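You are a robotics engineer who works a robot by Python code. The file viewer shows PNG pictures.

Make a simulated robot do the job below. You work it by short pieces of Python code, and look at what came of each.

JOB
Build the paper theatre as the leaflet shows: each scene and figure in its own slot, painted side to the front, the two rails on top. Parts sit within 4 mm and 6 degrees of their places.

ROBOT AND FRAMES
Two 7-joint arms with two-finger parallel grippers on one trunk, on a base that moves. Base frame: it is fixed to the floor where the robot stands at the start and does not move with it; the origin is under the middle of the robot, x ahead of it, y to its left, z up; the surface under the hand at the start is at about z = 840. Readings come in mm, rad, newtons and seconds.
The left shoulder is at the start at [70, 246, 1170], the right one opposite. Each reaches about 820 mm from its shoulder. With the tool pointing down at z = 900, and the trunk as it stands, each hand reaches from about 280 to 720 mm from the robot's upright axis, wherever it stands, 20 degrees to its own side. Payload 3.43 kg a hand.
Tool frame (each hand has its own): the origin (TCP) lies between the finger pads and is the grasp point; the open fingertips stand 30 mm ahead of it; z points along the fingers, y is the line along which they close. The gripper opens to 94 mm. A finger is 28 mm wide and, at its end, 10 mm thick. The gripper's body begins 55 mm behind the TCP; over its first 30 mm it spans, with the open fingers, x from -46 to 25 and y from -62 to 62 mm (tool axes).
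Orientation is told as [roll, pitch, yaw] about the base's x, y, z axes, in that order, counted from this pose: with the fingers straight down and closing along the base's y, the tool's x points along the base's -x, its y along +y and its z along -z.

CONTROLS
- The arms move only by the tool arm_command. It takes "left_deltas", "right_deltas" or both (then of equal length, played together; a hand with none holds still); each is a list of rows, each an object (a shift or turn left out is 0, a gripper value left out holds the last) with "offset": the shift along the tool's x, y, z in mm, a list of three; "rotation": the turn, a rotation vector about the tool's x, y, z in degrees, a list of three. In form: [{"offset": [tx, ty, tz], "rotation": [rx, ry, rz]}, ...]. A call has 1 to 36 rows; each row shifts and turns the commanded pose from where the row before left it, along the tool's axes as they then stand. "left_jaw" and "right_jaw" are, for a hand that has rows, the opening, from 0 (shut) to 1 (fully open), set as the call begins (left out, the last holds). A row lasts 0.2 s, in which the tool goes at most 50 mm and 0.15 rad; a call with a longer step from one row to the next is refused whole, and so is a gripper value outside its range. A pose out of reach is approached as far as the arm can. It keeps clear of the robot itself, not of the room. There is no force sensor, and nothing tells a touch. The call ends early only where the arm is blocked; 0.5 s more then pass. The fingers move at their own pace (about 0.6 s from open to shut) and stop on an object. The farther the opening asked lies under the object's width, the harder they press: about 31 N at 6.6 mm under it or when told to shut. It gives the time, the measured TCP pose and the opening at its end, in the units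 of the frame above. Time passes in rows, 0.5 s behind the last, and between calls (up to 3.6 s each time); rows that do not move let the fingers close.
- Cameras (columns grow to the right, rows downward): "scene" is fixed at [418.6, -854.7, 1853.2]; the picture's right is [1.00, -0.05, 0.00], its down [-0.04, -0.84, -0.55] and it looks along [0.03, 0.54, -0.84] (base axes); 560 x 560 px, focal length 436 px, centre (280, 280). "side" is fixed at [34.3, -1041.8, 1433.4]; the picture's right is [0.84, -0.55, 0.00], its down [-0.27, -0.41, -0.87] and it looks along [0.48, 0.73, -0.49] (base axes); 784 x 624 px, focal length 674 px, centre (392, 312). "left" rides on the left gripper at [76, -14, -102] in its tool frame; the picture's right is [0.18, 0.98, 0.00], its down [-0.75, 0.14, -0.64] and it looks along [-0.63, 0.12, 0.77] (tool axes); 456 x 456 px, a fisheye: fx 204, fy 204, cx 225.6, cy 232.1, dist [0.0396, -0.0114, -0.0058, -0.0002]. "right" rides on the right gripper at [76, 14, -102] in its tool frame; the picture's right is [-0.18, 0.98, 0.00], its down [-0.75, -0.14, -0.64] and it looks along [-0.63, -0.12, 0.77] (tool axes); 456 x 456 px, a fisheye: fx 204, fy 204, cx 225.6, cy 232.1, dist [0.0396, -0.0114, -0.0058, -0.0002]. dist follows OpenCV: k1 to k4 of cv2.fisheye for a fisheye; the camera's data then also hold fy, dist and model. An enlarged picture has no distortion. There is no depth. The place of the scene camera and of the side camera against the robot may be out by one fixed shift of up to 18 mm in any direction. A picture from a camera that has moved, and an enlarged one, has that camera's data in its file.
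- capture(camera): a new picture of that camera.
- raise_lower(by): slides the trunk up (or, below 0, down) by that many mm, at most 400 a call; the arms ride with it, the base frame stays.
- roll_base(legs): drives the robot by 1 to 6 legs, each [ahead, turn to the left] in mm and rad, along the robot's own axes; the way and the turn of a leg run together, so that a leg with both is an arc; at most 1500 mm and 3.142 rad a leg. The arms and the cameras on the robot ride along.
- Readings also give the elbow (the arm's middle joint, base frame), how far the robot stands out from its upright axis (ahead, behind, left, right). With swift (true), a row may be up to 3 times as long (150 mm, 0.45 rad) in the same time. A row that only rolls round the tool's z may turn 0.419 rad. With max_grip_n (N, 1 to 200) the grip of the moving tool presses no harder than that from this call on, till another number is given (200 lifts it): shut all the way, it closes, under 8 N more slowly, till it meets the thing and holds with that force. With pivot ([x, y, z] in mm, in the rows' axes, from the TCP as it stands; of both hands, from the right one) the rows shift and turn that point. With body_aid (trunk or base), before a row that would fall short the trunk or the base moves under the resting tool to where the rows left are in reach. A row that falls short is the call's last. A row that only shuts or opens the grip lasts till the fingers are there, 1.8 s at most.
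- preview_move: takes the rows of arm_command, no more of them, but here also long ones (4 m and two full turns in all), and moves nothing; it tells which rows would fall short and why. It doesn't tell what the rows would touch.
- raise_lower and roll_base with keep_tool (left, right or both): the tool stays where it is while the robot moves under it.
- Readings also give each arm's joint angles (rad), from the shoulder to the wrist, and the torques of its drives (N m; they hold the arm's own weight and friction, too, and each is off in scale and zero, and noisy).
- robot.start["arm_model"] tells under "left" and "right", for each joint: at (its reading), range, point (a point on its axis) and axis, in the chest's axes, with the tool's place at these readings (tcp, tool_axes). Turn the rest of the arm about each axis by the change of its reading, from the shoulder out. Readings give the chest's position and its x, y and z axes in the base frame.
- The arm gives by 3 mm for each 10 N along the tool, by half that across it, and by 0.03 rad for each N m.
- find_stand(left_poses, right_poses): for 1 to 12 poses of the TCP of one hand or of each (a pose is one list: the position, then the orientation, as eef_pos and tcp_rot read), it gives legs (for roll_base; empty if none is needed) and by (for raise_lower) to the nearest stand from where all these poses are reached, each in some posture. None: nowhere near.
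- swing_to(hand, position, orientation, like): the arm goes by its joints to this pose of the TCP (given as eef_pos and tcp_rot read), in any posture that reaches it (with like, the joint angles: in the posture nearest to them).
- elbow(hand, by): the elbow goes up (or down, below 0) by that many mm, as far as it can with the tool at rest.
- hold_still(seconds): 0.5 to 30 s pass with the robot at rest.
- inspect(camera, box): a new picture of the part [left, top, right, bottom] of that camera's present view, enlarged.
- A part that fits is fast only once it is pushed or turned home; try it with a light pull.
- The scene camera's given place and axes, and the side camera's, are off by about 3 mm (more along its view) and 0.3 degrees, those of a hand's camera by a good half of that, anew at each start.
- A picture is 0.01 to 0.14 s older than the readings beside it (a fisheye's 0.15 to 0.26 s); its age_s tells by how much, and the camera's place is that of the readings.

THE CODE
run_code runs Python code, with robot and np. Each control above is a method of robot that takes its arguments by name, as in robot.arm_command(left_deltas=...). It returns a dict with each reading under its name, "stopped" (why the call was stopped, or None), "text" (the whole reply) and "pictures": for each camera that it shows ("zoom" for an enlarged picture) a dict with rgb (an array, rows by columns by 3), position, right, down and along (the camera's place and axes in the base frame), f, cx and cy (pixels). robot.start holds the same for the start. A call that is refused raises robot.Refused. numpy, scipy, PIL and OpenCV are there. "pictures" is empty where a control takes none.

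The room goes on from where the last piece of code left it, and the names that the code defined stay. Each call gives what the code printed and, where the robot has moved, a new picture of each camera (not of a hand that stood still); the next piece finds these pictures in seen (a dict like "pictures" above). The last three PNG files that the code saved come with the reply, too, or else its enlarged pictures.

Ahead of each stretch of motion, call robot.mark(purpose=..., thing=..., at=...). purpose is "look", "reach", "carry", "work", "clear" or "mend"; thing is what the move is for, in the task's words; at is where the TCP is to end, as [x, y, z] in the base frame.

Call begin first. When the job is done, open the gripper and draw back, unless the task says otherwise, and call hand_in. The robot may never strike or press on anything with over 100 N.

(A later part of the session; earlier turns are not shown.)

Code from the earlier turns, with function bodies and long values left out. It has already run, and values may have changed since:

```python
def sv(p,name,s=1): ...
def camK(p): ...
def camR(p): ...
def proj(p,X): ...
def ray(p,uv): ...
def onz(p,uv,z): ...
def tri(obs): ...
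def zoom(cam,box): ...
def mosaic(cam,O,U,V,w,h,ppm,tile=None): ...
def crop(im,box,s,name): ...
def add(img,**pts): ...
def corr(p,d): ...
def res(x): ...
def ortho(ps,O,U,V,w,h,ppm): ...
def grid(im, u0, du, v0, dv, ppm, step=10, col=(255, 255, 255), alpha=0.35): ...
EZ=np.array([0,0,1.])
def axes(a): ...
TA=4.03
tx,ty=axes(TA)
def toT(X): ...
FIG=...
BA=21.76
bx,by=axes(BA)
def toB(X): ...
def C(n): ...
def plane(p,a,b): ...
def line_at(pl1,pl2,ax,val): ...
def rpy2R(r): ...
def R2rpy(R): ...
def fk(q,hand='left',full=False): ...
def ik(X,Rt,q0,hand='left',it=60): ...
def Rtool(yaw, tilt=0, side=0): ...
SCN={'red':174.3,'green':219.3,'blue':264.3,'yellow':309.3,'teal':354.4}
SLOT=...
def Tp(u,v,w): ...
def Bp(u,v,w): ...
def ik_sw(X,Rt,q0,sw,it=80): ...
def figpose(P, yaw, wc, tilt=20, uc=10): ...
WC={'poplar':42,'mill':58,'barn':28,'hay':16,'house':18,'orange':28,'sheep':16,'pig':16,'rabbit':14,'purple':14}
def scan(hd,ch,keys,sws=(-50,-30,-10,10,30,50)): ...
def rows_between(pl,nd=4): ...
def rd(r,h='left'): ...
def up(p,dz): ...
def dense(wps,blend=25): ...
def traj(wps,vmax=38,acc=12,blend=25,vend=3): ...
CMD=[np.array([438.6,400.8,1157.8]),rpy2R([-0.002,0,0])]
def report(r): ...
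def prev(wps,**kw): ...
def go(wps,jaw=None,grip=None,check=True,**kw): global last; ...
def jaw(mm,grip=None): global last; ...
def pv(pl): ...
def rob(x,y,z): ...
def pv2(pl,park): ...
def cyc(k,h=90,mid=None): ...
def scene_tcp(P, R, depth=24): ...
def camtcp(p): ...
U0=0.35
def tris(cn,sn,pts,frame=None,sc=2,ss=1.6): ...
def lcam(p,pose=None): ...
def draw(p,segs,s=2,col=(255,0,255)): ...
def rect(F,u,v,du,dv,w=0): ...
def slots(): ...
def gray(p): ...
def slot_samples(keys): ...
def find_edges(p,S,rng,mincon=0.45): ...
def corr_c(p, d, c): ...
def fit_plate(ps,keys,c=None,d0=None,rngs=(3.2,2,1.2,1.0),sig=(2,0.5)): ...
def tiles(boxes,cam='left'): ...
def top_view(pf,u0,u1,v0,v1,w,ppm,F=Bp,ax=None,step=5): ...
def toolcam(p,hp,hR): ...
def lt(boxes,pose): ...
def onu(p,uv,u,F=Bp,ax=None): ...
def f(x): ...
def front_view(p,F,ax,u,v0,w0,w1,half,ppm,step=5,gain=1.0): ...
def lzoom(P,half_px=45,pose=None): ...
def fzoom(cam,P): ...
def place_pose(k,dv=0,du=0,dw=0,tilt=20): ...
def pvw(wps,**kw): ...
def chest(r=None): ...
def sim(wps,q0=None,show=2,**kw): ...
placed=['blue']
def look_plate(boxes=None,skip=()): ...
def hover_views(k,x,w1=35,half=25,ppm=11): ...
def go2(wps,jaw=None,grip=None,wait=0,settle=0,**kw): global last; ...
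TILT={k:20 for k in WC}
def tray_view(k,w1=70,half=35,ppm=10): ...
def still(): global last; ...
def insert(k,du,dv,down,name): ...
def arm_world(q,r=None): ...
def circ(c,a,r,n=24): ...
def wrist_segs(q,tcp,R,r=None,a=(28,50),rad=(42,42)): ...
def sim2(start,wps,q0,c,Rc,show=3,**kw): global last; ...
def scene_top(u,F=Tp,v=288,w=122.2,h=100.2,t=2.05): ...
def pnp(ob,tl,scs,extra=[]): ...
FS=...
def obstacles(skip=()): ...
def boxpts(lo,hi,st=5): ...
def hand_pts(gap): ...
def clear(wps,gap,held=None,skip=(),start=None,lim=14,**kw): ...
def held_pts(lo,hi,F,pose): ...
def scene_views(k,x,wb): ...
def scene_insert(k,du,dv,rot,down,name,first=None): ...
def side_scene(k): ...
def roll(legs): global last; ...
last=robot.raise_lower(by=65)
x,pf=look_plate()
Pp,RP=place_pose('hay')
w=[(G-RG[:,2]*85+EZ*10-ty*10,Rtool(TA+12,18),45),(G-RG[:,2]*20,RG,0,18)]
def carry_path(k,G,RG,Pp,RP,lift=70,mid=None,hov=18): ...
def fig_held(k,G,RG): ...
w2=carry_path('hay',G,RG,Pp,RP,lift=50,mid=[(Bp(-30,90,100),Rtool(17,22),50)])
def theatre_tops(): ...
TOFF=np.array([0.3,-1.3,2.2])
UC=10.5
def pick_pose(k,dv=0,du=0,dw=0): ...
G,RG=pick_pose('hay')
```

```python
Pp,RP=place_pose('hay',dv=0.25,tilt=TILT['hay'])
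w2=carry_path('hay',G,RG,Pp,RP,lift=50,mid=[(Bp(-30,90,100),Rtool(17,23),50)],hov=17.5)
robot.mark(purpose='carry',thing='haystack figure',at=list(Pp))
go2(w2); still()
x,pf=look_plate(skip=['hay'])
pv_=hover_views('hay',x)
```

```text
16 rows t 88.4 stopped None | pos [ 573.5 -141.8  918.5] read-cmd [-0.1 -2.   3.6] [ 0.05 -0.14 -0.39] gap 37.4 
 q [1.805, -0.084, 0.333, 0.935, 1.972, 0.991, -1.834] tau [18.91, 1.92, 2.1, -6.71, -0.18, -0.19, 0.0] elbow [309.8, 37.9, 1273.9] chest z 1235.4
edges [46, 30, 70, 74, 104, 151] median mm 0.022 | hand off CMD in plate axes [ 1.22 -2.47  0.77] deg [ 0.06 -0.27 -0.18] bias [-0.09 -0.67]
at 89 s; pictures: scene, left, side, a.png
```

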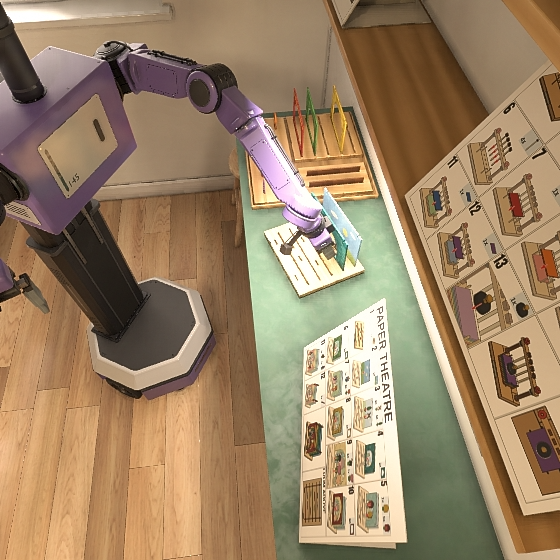

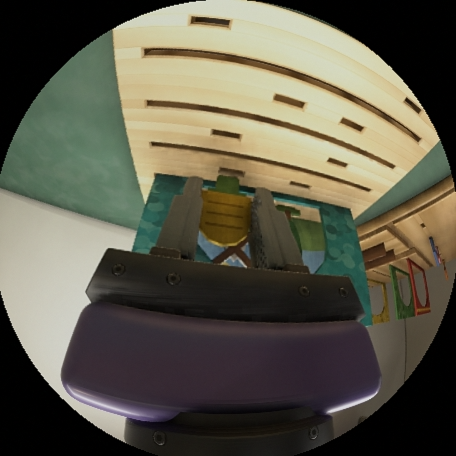

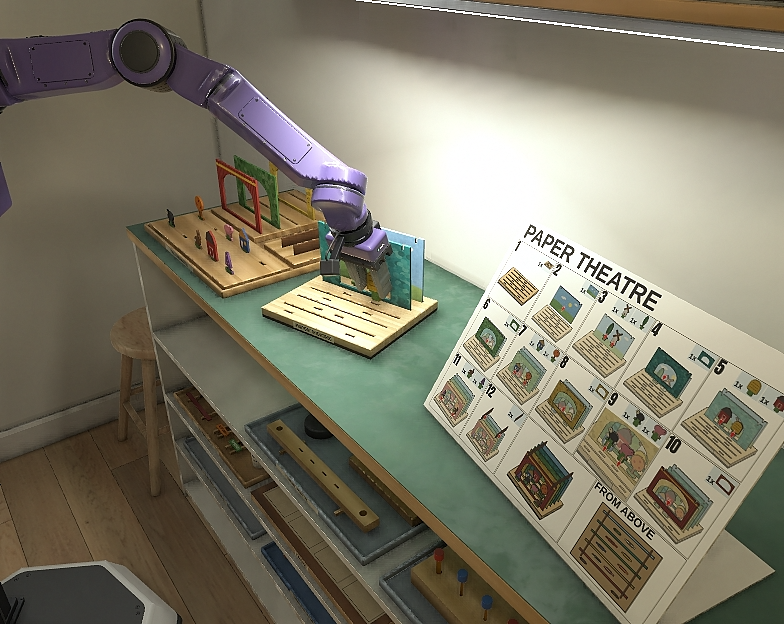

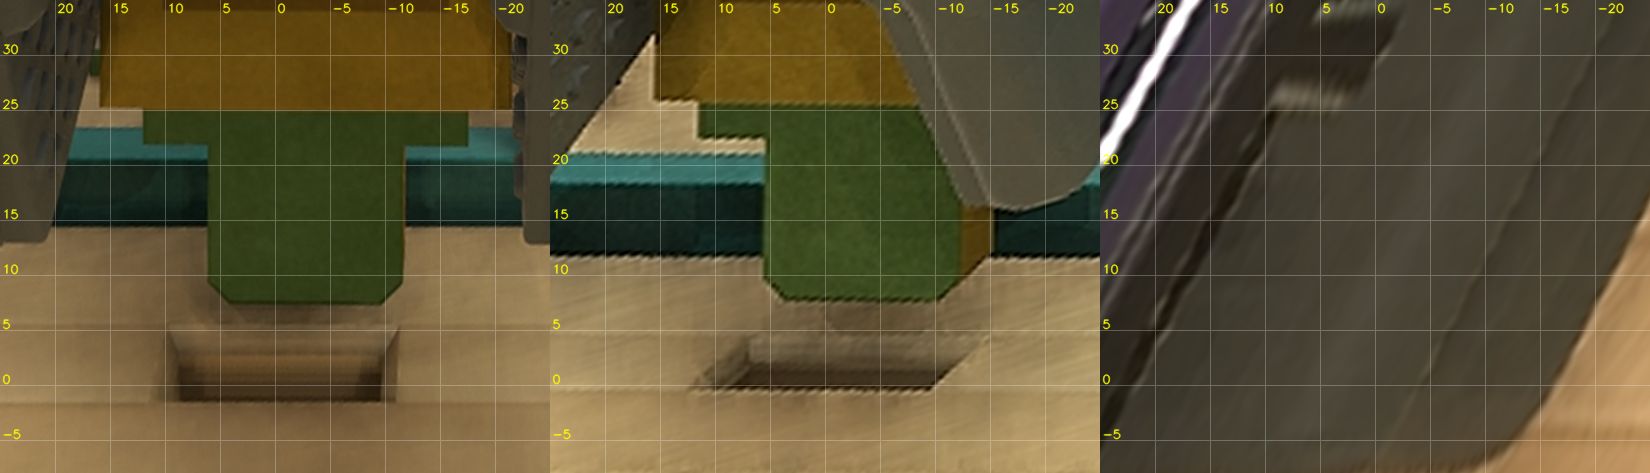

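```python
def insert(k,du,dv,down,name,pre=3.0):
    H=CMD[0].copy(); R=CMD[1].copy(); o=bx*du+by*dv
    robot.mark(purpose='carry',thing=name,at=list(H+o-EZ*down))
    go2([(H+o-EZ*pre*0.6,R,1,2.5),(H+o-EZ*9,R,0,3.5),(H+o-EZ*down,R,0,6)])
    u,v=SLOT[k]; u+=U0; P=Bp(u-2,v,15)
    sv(front_view(fzoom('side',P),Bp,(bx,by),u-2,v,-8,45,30,10),'a.png')
insert('hay',-1.4,2.2,19.4,'haystack figure')
```

```text
6 rows t 90.6 stopped None | pos [ 570.2 -139.9  899.3] read-cmd [-1.3 -1.6  3.8] [ 0.25 -0.06  0.22] gap 37.4 
 q [1.754, -0.089, 0.328, 0.904, 1.96, 0.977, -1.808] tau [18.94, 0.99, 1.99, -6.91, -0.17, -0.21, -0.06] elbow [313.0, 38.5, 1261.3] chest z 1235.4
at 91 s; pictures: scene, left, side, a.png
```

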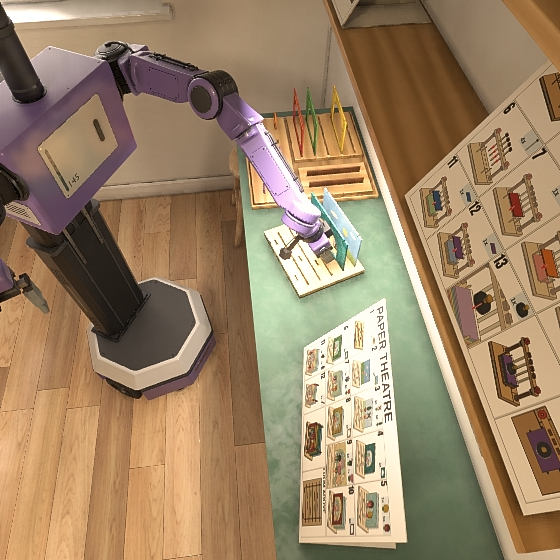

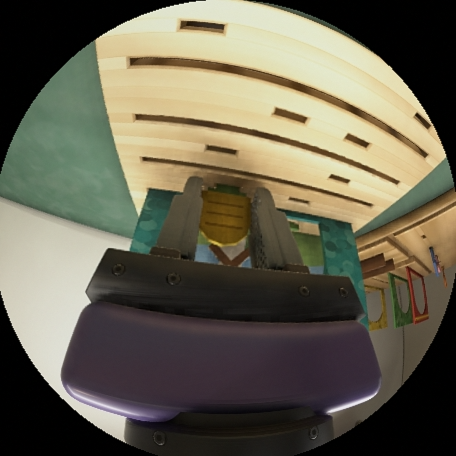

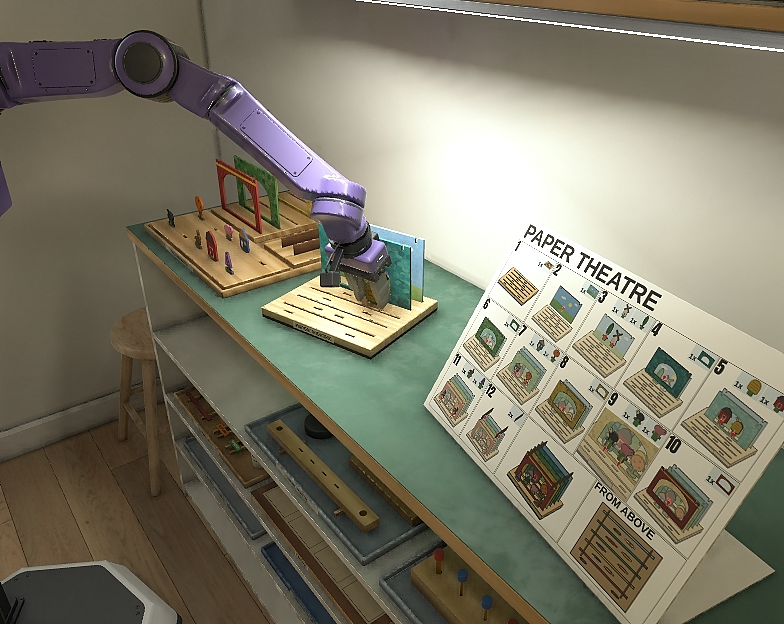

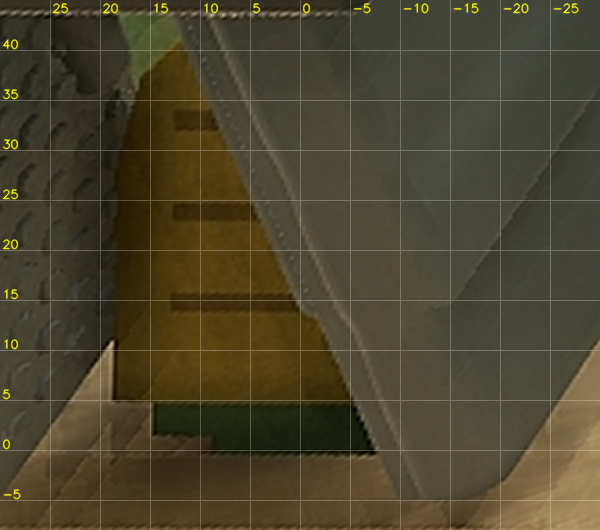

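```python
placed.append('hay'); HOFF=np.array([1.2,-2.2,0.8])
G,RG=pick_pose('barn'); Pp,RP=place_pose('barn',tilt=TILT['barn'])
def retreat(d=55): return (CMD[0]-CMD[1][:,2]*d+EZ*4,CMD[1].copy(),20,22)
w=[retreat(),(Bp(-50,70,125),Rtool(16,18),50),(G+EZ*62-tx*5-ty*8,Rtool(TA,12),28),(G-RG[:,2]*18,RG,0,16)]
clear(w,61); print(pvw(w)); sim(w,show=4)
w2=carry_path('barn',G,RG,Pp,RP,lift=62,mid=[(Tp(70,20,128),Rtool(12,20),50)]); w2[1]=(G+EZ*62+tx*14,Rtool(TA,17),30)
clear(w2,47,fig_held('barn',G,RG),skip=['barn'],start=(G,RG)); print(pv([t[:2] for t in w]+[(G,RG)]+[t[:2] for t in w2]))
```

```text
rows 18
   ('finger', 'teal') 1:8 2:12
   ('finger', 'hay') 1:10 2:10 3:9
   ('finger', 'plate') 1:5
   ('finger', 'barn') 16:4 17:4 18:5
(18, 'every row is in reach')
1 [ 1.78 -0.08  0.33  0.94  1.96  0.97 -1.8 ] elbow(chest) [357. 213.  33.]
5 [ 2.08 -0.01  0.36  1.35  1.95  0.9  -1.7 ] elbow(chest) [336. 232. 117.]
9 [ 2.44  0.22  0.21  1.98  1.84  0.62 -1.61] elbow(chest) [276. 304. 197.]
13 [ 2.69  0.41 -0.2   2.31  1.65  0.36 -1.71] elbow(chest) [211. 367. 224.]
17 [ 2.71  0.68 -0.36  2.38  0.77  0.5  -1.22] elbow(chest) [187. 436. 187.]
18 [ 2.69  0.75 -0.36  2.38  0.64  0.57 -1.19] elbow(chest) [185. 450. 173.]
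rows 18
   ('held', 'tray') 1:0 2:0 3:4
   ('finger', 'teal') 16:13 17:8 18:7
   ('finger', 'hay') 17:13 18:12
   ('held', 'plate') 17:14 18:5
every row is in reach
at 91 s; pictures: scene, side
```

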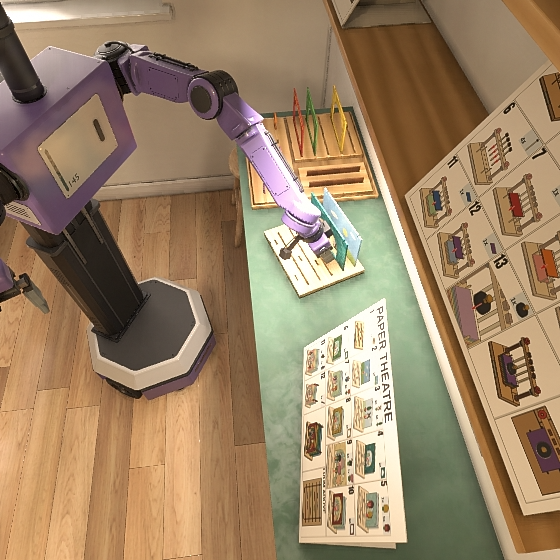

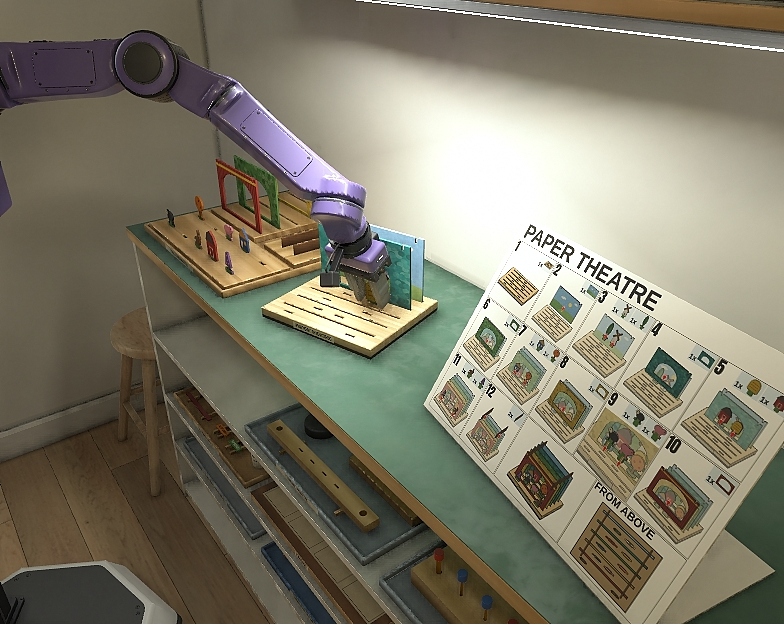

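```python
w=[retreat(),(Bp(-50,70,125),Rtool(16,18),50),(G+EZ*64-tx*5-ty*3,Rtool(TA,12),26),(G-RG[:,2]*18,RG,0,16)]
robot.mark(purpose='clear',thing='haystack figure',at=list(w[0][0]))
go2(w,jaw=63,wait=2); still()
pb=fzoom('side',Bp(24,-34,30))
sv(np.hstack([tray_view('barn',70),front_view(pb,Bp,(bx,by),24.35,-34,-8,70,30,10)]),'a.png')
```

```text
21 rows t 95.7 stopped None | pos [391.6 201.9 929.5] read-cmd [-1.  -2.3  3.4] [0.04 0.18 0.  ] gap 62.3 
 q [2.686, 0.707, -0.353, 2.391, 0.654, 0.553, -1.159] tau [8.1, -6.0, 3.31, -2.02, 0.02, 0.1, -0.13] elbow [262.1, 316.3, 1415.9] chest z 1236.3
at 96 s; pictures: scene, left, side, a.png
```

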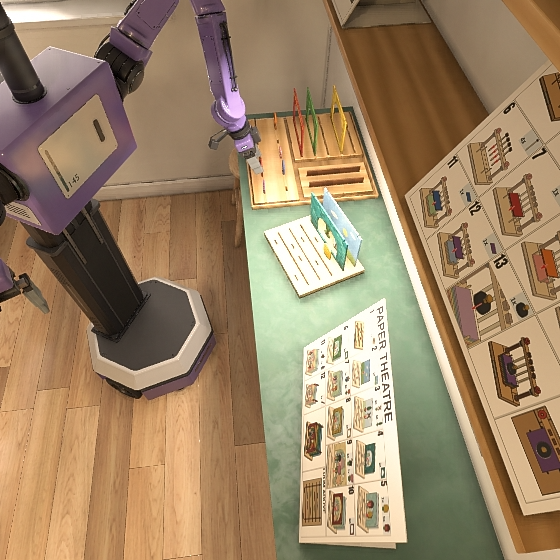

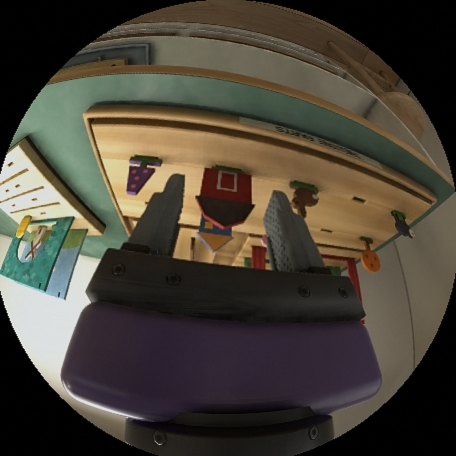

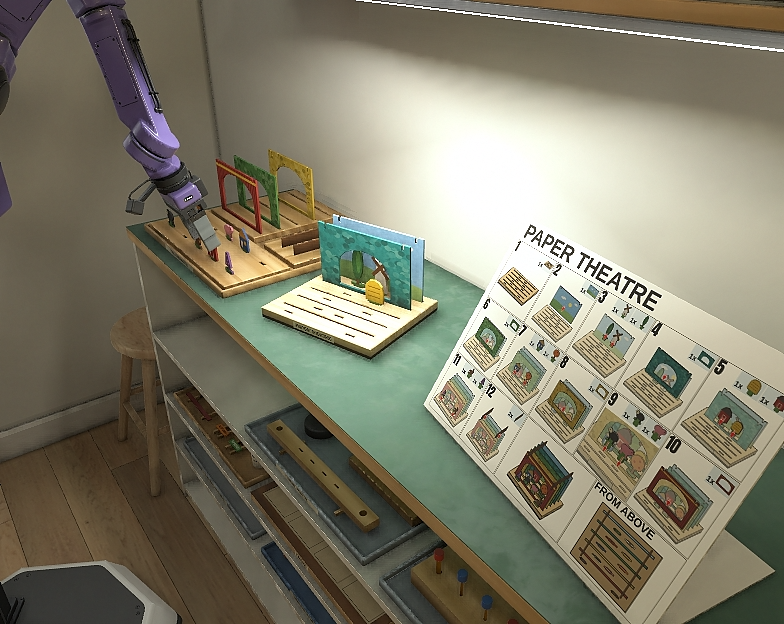

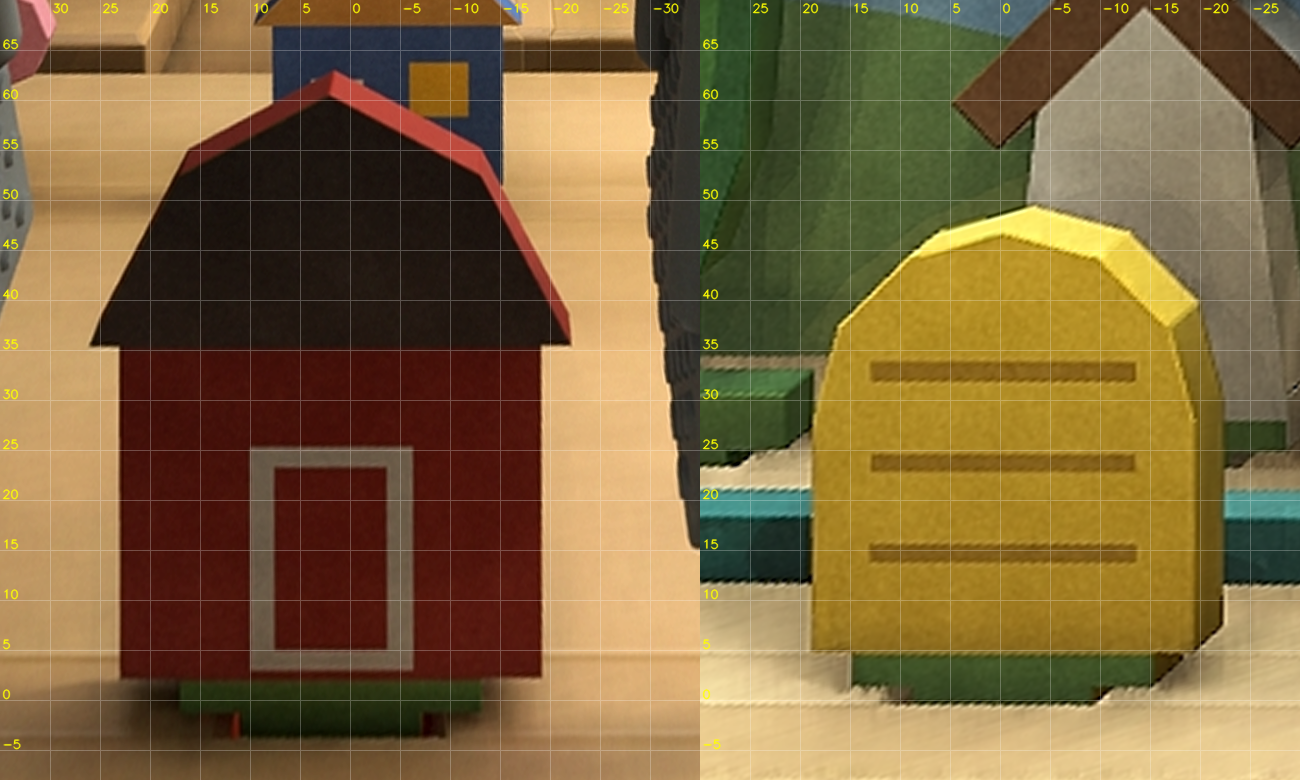

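```python
G,RG=pick_pose('barn',dv=0.8)
robot.mark(purpose='reach',thing='barn figure',at=list(G))
go2([(G,RG,0,14)])
jaw(0,grip=14)
sv(tray_view('barn',60),'b.png')
assert 45<last['left_finger_gap']<50
Pp,RP=place_pose('barn',dv=0.1,tilt=TILT['barn'])
w2=carry_path('barn',G,RG,Pp,RP,lift=62,mid=[(Tp(70,20,128),Rtool(12,20),50)],hov=17.5); w2[1]=(G+EZ*62+tx*14,Rtool(TA,17),30)
robot.mark(purpose='carry',thing='barn figure',at=list(Pp))
go2(w2); still()
x,pf=look_plate(skip=['barn'])
pv_=hover_views('barn',x)
```

```text
2 rows t 97.1 stopped None | pos [397.6 204.  912.7] read-cmd [-1.1 -1.5  3.5] [0.04 0.18 0.  ] gap 62.3 
 q [2.616, 0.752, -0.321, 2.344, 0.607, 0.572, -1.15] tau [7.87, -6.11, 3.45, -1.71, -0.05, 0.17, 0.0] elbow [274.1, 320.9, 1398.5] chest z 1234.7
t 98.3 stopped None | pos [397.6 203.7 912.6] read-cmd [-1.1 -1.8  3.4] [0.04 0.18 0.  ] gap 46.9 
 q [2.615, 0.752, -0.319, 2.344, 0.607, 0.574, -1.15] tau [7.76, -6.04, 3.51, -2.05, 0.0, 0.08, -0.04] elbow [274.1, 320.9, 1398.5] chest z 1234.7
18 rows t 102.4 stopped None | pos [548.3 -82.8 931.7] read-cmd [-1.4 -2.8  2.4] [ 0.13 -0.19 -0.2 ] gap 46.6 
 q [2.012, 0.049, 0.307, 1.318, 1.962, 0.838, -1.716] tau [17.54, 1.67, 2.47, -5.84, -0.13, -0.14, 0.0] elbow [319.2, 76.3, 1332.1] chest z 1235.2
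edges [158, 98, 70, 56, 61, 86] median mm 0.027 | hand off CMD in plate axes [ 0.83 -2.82 -0.06] deg [ 0.05 -0.4   0.04] bias [-0.09 -0.65]
at 103 s; pictures: scene, left, side, b.png, a.png
```

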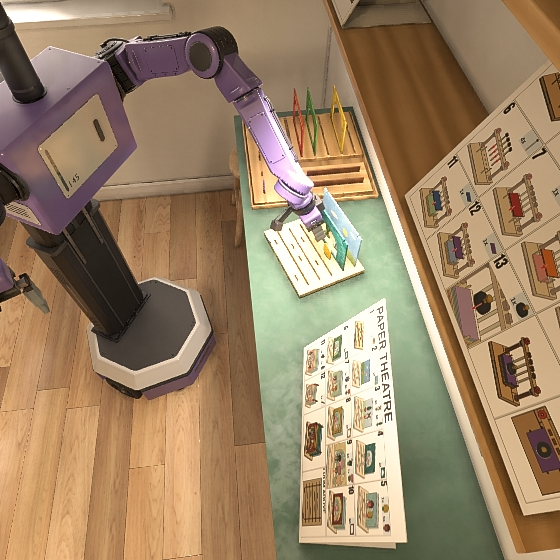

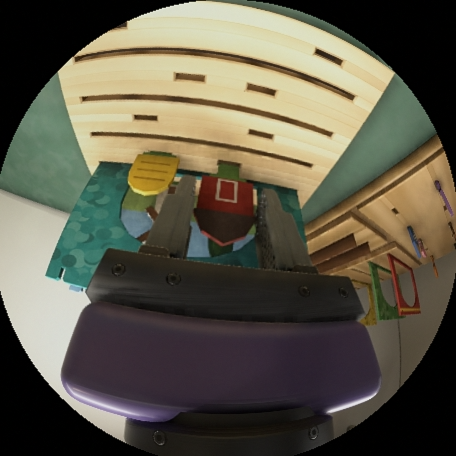

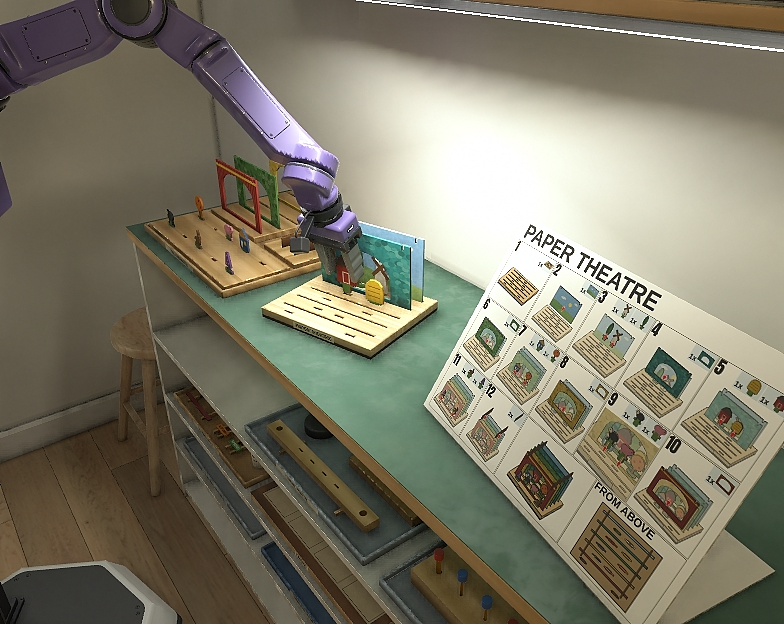

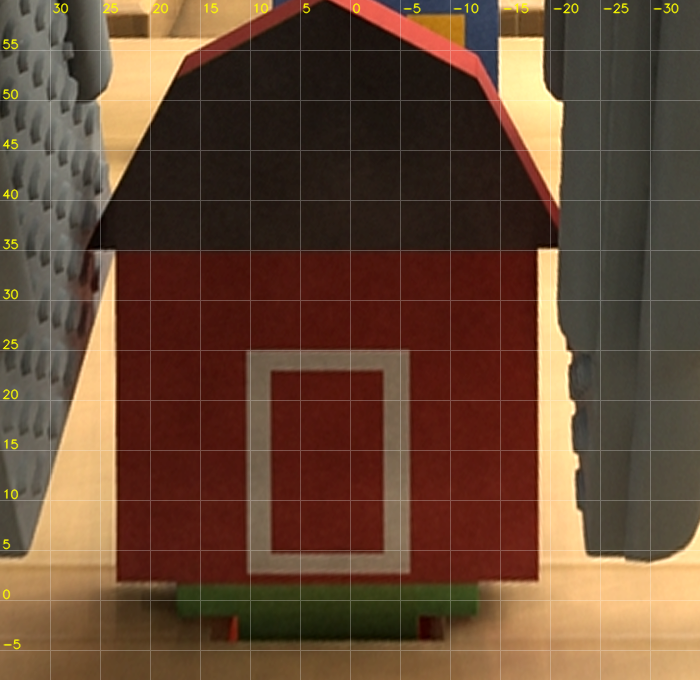

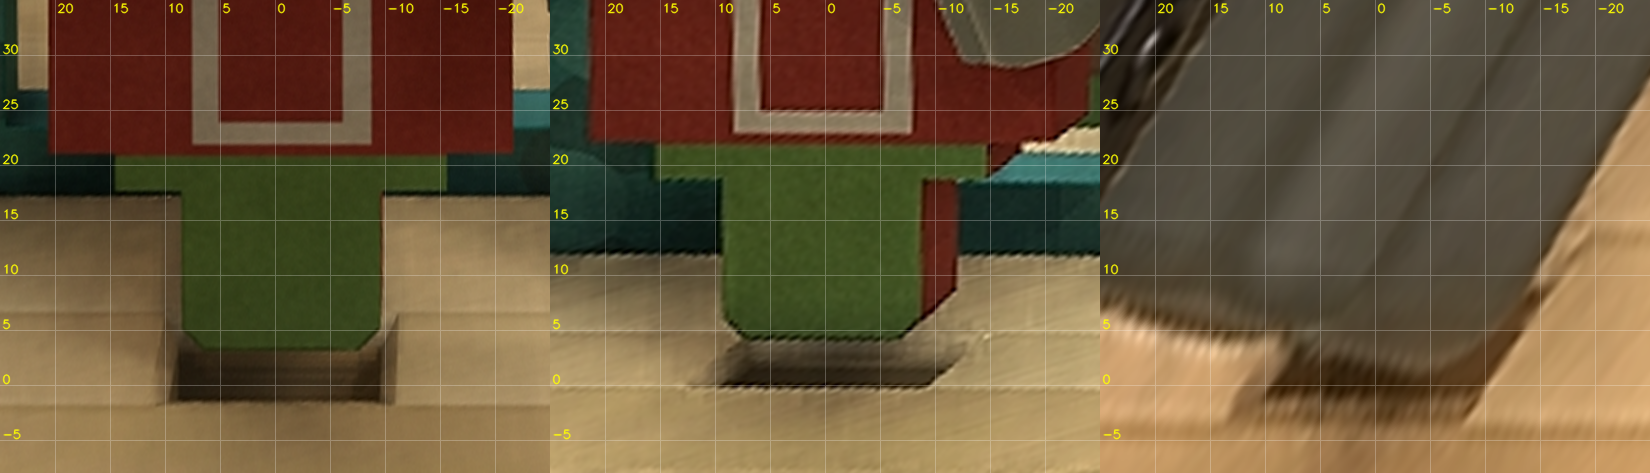

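```python
insert('barn',0.55,0.35,17.6,'barn figure')
```

```text
5 rows t 104.6 stopped None | pos [550.2 -83.  915.2] read-cmd [ 0.1 -3.5  3.5] [ 0.13 -0.19 -0.2 ] gap 46.6 
 q [1.967, 0.033, 0.288, 1.288, 1.974, 0.808, -1.702] tau [17.62, 0.85, 2.26, -6.06, 0.06, -0.15, -0.11] elbow [317.8, 71.6, 1320.3] chest z 1235.0
at 105 s; pictures: scene, left, side, a.png
```

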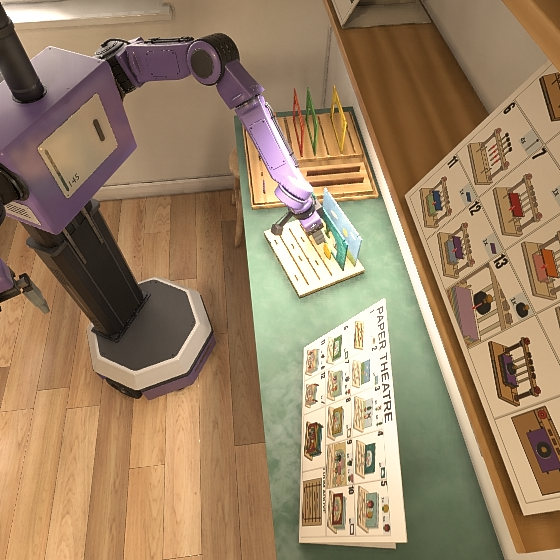

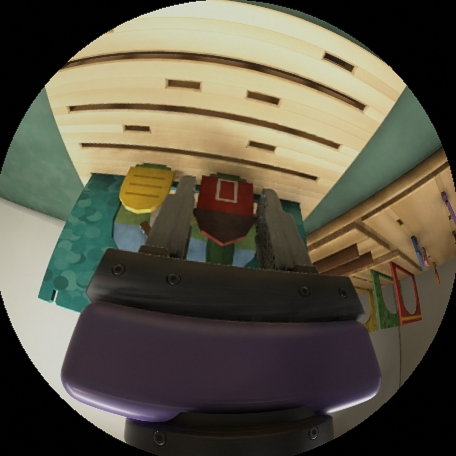

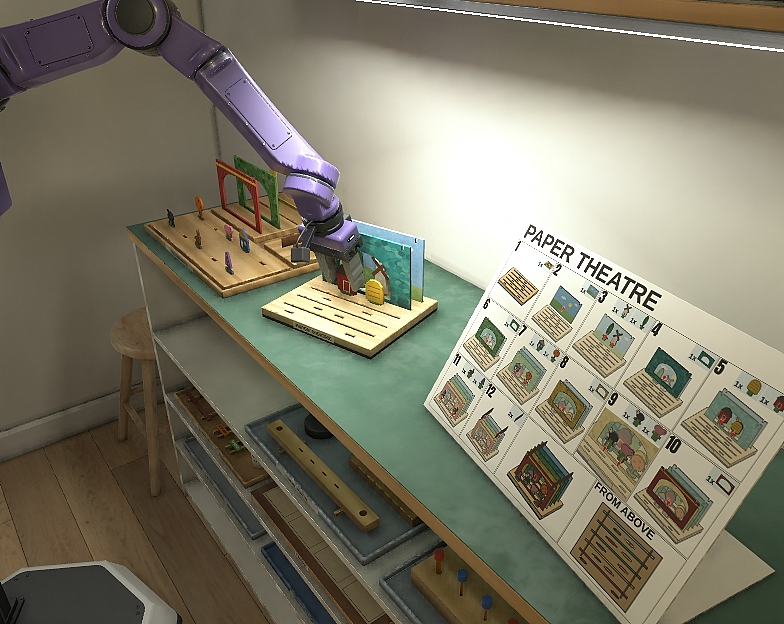

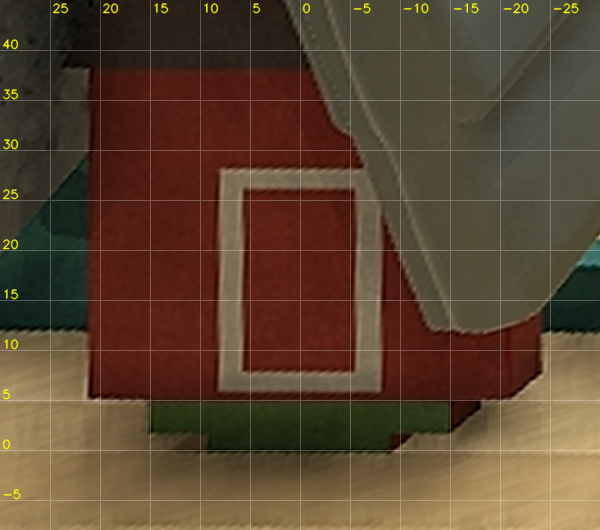

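```python
placed.append('barn'); HOFF=np.array([0.9,-2.6,0.2]); TOFF=np.array([0.3,-2.0,2.2])
def scene_pick(k,ST=0,du=0,dv=0,dw=0):
    R=Rtool(TA+90,ST); return scene_tcp(Tp(SCN[k]+du-TOFF[0],288+dv-TOFF[1],122.2+dw-TOFF[2]),R),R
def scene_place(k,ST=0,dv=0):
    R=Rtool(BA+90,ST); return scene_tcp(Bp(SLOT[k][0]+U0-HOFF[0],-dv-HOFF[1],122.2-HOFF[2]),R),R
def scene_held(k,ST=0):
    R=Rtool(TA+90,ST); return held_pts((SCN[k]-2,187.8,-14),(SCN[k]+2,388.2,122.2),Tp,(scene_tcp(Tp(SCN[k],288,122.2),R),R))
G,RG=scene_pick('green'); Pp,RP=scene_place('green')
w=[retreat(65),(Bp(-25,70,172),Rtool(45,8),50),(G+EZ*44-ty*25,RG,20),(G+EZ*40,RG,0,14)]
clear(w,54); print(pvw(w)); sim(w,show=5)
w2=[(G+EZ*18,RG,0,12),(G+EZ*49,RG,14),(Tp(219,62,178),RG,40),(Tp(125,45,207),Rtool(TA+97),40),(Bp(-14,125,200),RP,40),(Pp+EZ*42-bx*7+by*8,RP,18),(Pp+EZ*20,RP,0,14)]
clear(w2,4,scene_held('green'),skip=['green'],start=(G,RG)); print(pv([t[:2] for t in w]+[(G,RG)]+[t[:2] for t in w2]+[(Pp,RP)]))
```

```text
rows 23
   ('finger', 'teal') 1:7 2:11
   ('finger', 'barn') 1:1 2:1 3:1
   ('finger', 'hay') 1:8 2:8
   ('body', 'teal') 1:12
(23, 'every row is in reach')
1 [ 1.99  0.04  0.29  1.3   1.98  0.82 -1.71] elbow(chest) [346. 249.  91.]
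6 [ 2.23  0.12  0.35  1.47  2.09  0.99 -1.7 ] elbow(chest) [315. 271. 154.]
11 [ 2.42  0.41  0.18  1.64  2.17  1.02 -1.6 ] elbow(chest) [269. 356. 181.]
16 [ 2.55  0.7  -0.12  1.54  2.18  1.08 -1.69] elbow(chest) [216. 436. 165.]
21 [ 2.52  0.88 -0.23  1.24  2.21  1.23 -1.84] elbow(chest) [197. 474. 129.]
23 [ 2.52  0.92 -0.25  1.2   2.21  1.24 -1.89] elbow(chest) [193. 480. 122.]
rows 25
   ('held', 'tray') 1:0 2:0 3:9
   ('held', 'house') 15:13 16:11 17:11
   ('held', 'plate') 24:13 25:6
every row is in reach
at 105 s; pictures: scene, side
```

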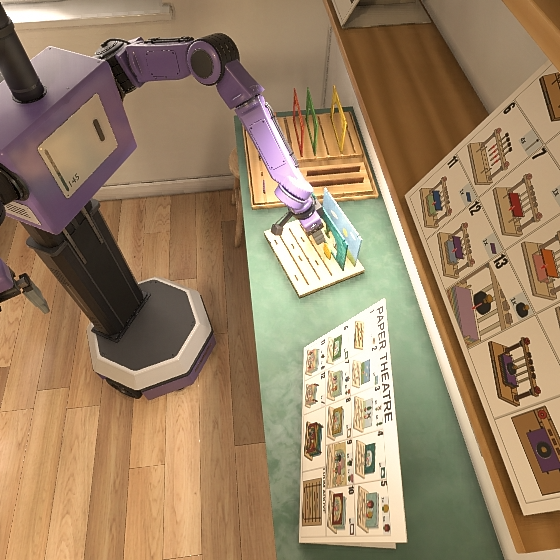

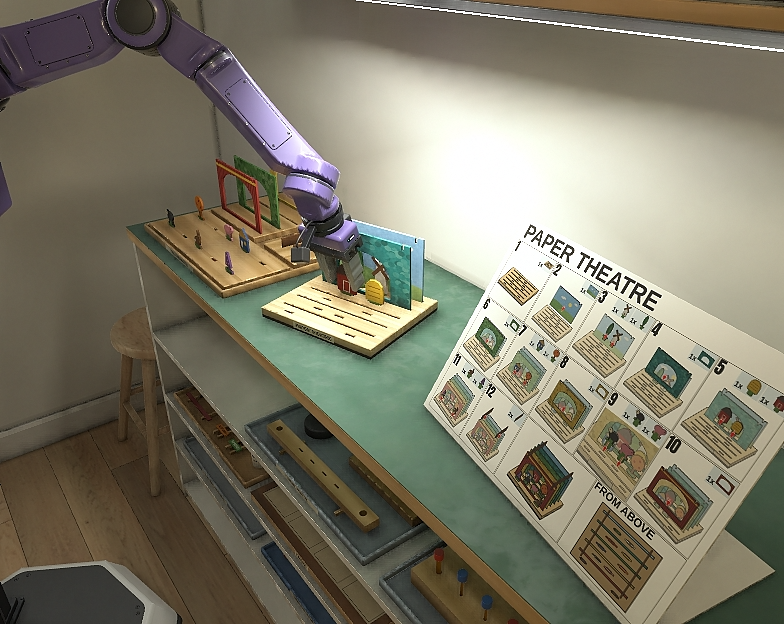

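```python
robot.mark(purpose='clear',thing='barn figure',at=list(w[0][0]))
go2(w,jaw=54,wait=2); still()
def tray_top_view(k):
    u=SCN[k]; hi=[lzoom(Tp(u,v,122),38) for v in (195,225,255)]
    return top_view(hi,u-10,u+10,175,290,122.2,12,F=Tp,ax=(tx,ty))
sv(tray_top_view('green'),'a.png')
```

```text
25 rows t 110.4 stopped None | pos [ 581.8  378.3 1026.8] read-cmd [-2.2 -3.5  2.8] [ 0.24 -0.16 -0.12] gap 53.9 
 q [2.553, 0.913, -0.258, 1.23, 2.192, 1.237, -1.874] tau [10.11, -11.6, 4.83, -6.87, 0.26, 0.07, -0.07] elbow [282.2, 354.7, 1361.3] chest z 1234.8
at 111 s; pictures: scene, left, side, a.png
```

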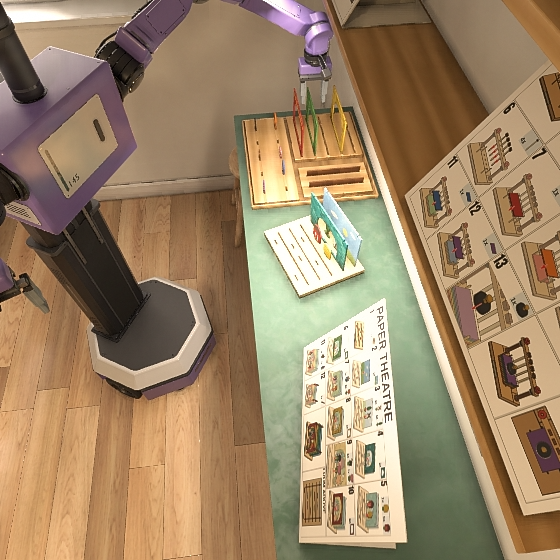

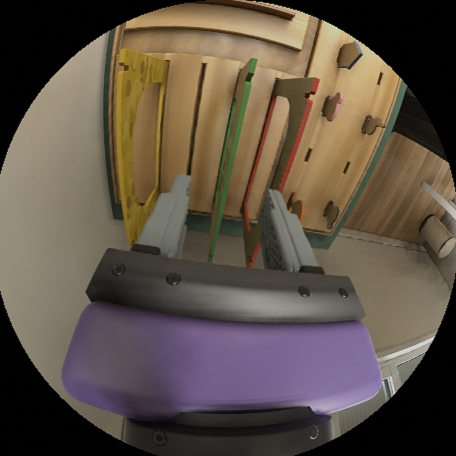

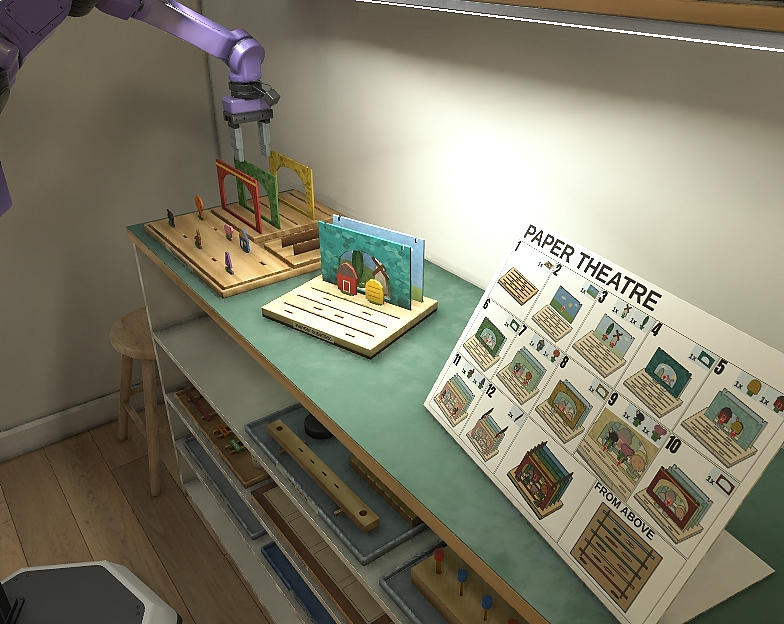

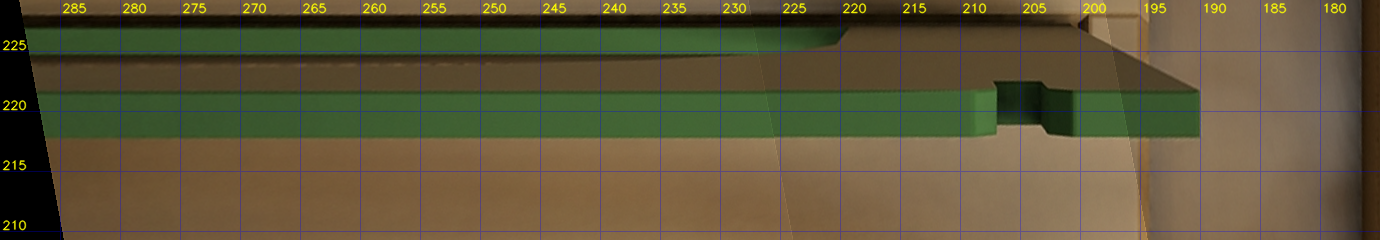

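```python
G,RG=scene_pick('green',du=0.7,dv=0.3)
robot.mark(purpose='reach',thing='green scene',at=list(G))
go2([(G,RG,0,14)],jaw=24)
jaw(0,grip=30)
assert 2<last['left_finger_gap']<5
w2=[(G+EZ*18,RG,0,12),(G+EZ*49,RG,14),(Tp(219,62,180),RG,40),(Tp(125,45,211),Rtool(TA+97),40),(Bp(-14,125,203),RP,40),(Pp+EZ*42-bx*7+by*8,RP,18),(Pp+EZ*20,RP,0,14)]
robot.mark(purpose='carry',thing='green scene',at=list(Pp))
go2(w2); still()
x,pf=look_plate(skip=['green'])
def scene_views(k,x,wb):
    u=SLOT[k][0]+U0
    hi=[corr_c(lzoom(Bp(u,v,0),38),x,CMD[0]) for v in (-95,-50,0,40)]
    sv(top_view(hi,u-10,u+10,-110,30,wb,12),'a.png'); side_scene(k); return hi
hi=scene_views('green',x,6)
```

```text
4 rows t 112.3 stopped None | pos [584.2 380.1 988.2] read-cmd [-0.5 -2.1  4.2] [ 0.17  0.07 -0.06] gap 30.2 
 q [2.431, 0.941, -0.202, 1.201, 2.224, 1.162, -1.859] tau [11.24, -10.73, 4.06, -6.54, 0.07, 0.08, -0.13] elbow [290.9, 350.0, 1339.9] chest z 1234.3
t 112.9 stopped None | pos [584.4 380.  988.1] read-cmd [-0.3 -2.2  4.1] [ 0.17  0.07 -0.06] gap 2.8 
 q [2.429, 0.941, -0.201, 1.199, 2.224, 1.162, -1.859] tau [11.21, -10.41, 3.94, -6.35, 0.1, -0.05, -0.12] elbow [290.9, 350.0, 1339.9] chest z 1234.3
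25 rows t 118.4 stopped None | pos [ 553.5 -108.1 1009.8] read-cmd [-2.  -0.8  2.6] [-0.15  0.06 -0.03] gap 2.8 
 q [2.028, 0.086, 0.339, 1.021, 2.405, 1.258, -0.806] tau [18.86, 1.01, 2.56, -7.58, 0.07, -0.09, -0.08] elbow [320.1, 86.7, 1335.3] chest z 1234.4
edges [75, 125, 123, 157] median mm 0.038 | hand off CMD in plate axes [ 1.36 -1.87 -0.06] deg [0.   0.26 0.21] bias [-0.04 -0.64]
at 119 s; pictures: scene, left, side, a.png, b.png
```

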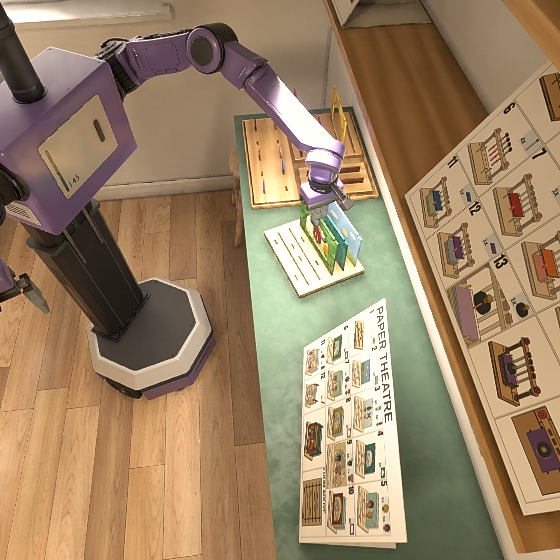

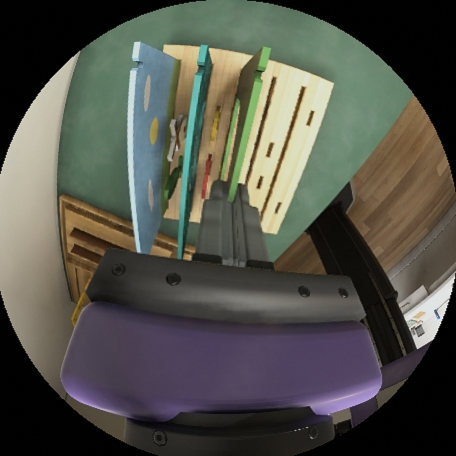

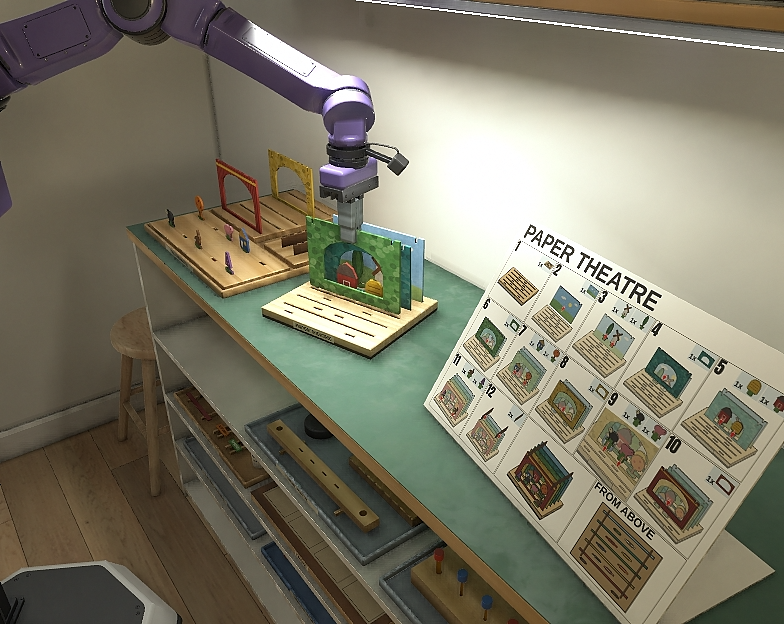

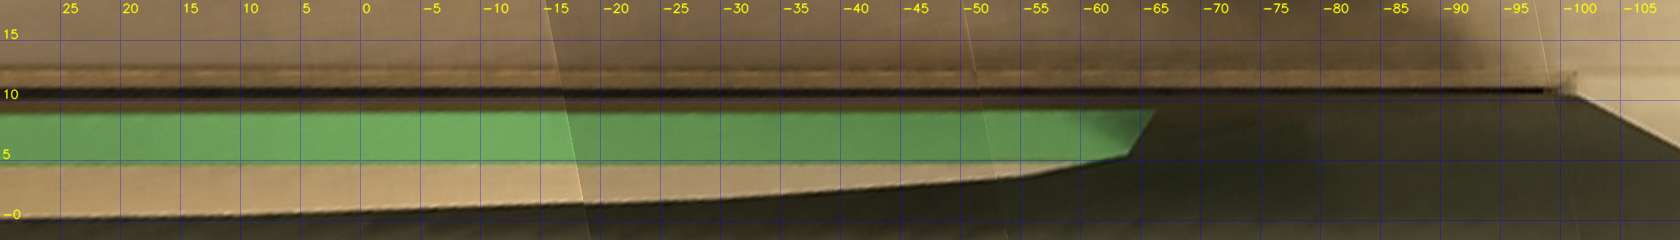

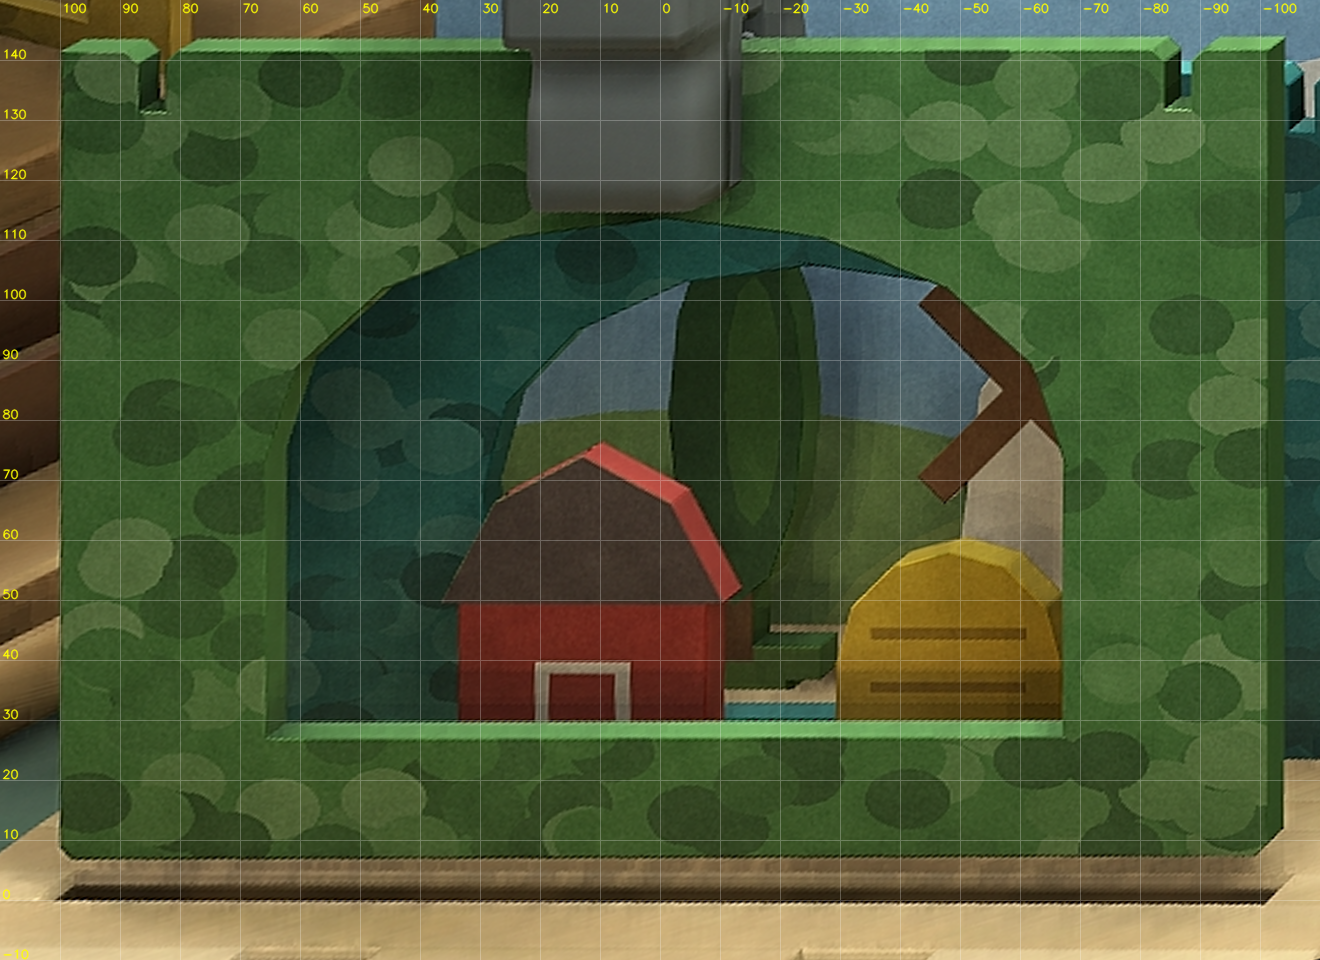

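```python
scene_insert('green',0.15,1.0,(0.05,-0.2,-0.2),21,'green scene',first=13)
```

```text
5 rows t 120.3 stopped None | pos [ 554.  -107.2  998.7] read-cmd [-0.9 -0.6  4.5] [-0.12  0.17  0.11] gap 2.8 
 q [2.011, 0.066, 0.304, 1.021, 2.45, 1.222, -0.81] tau [19.75, 0.75, 2.37, -7.09, 0.19, -0.08, -0.05] elbow [321.2, 82.6, 1332.8] chest z 1235.0
at 120 s; pictures: scene, left, side, b.png
```

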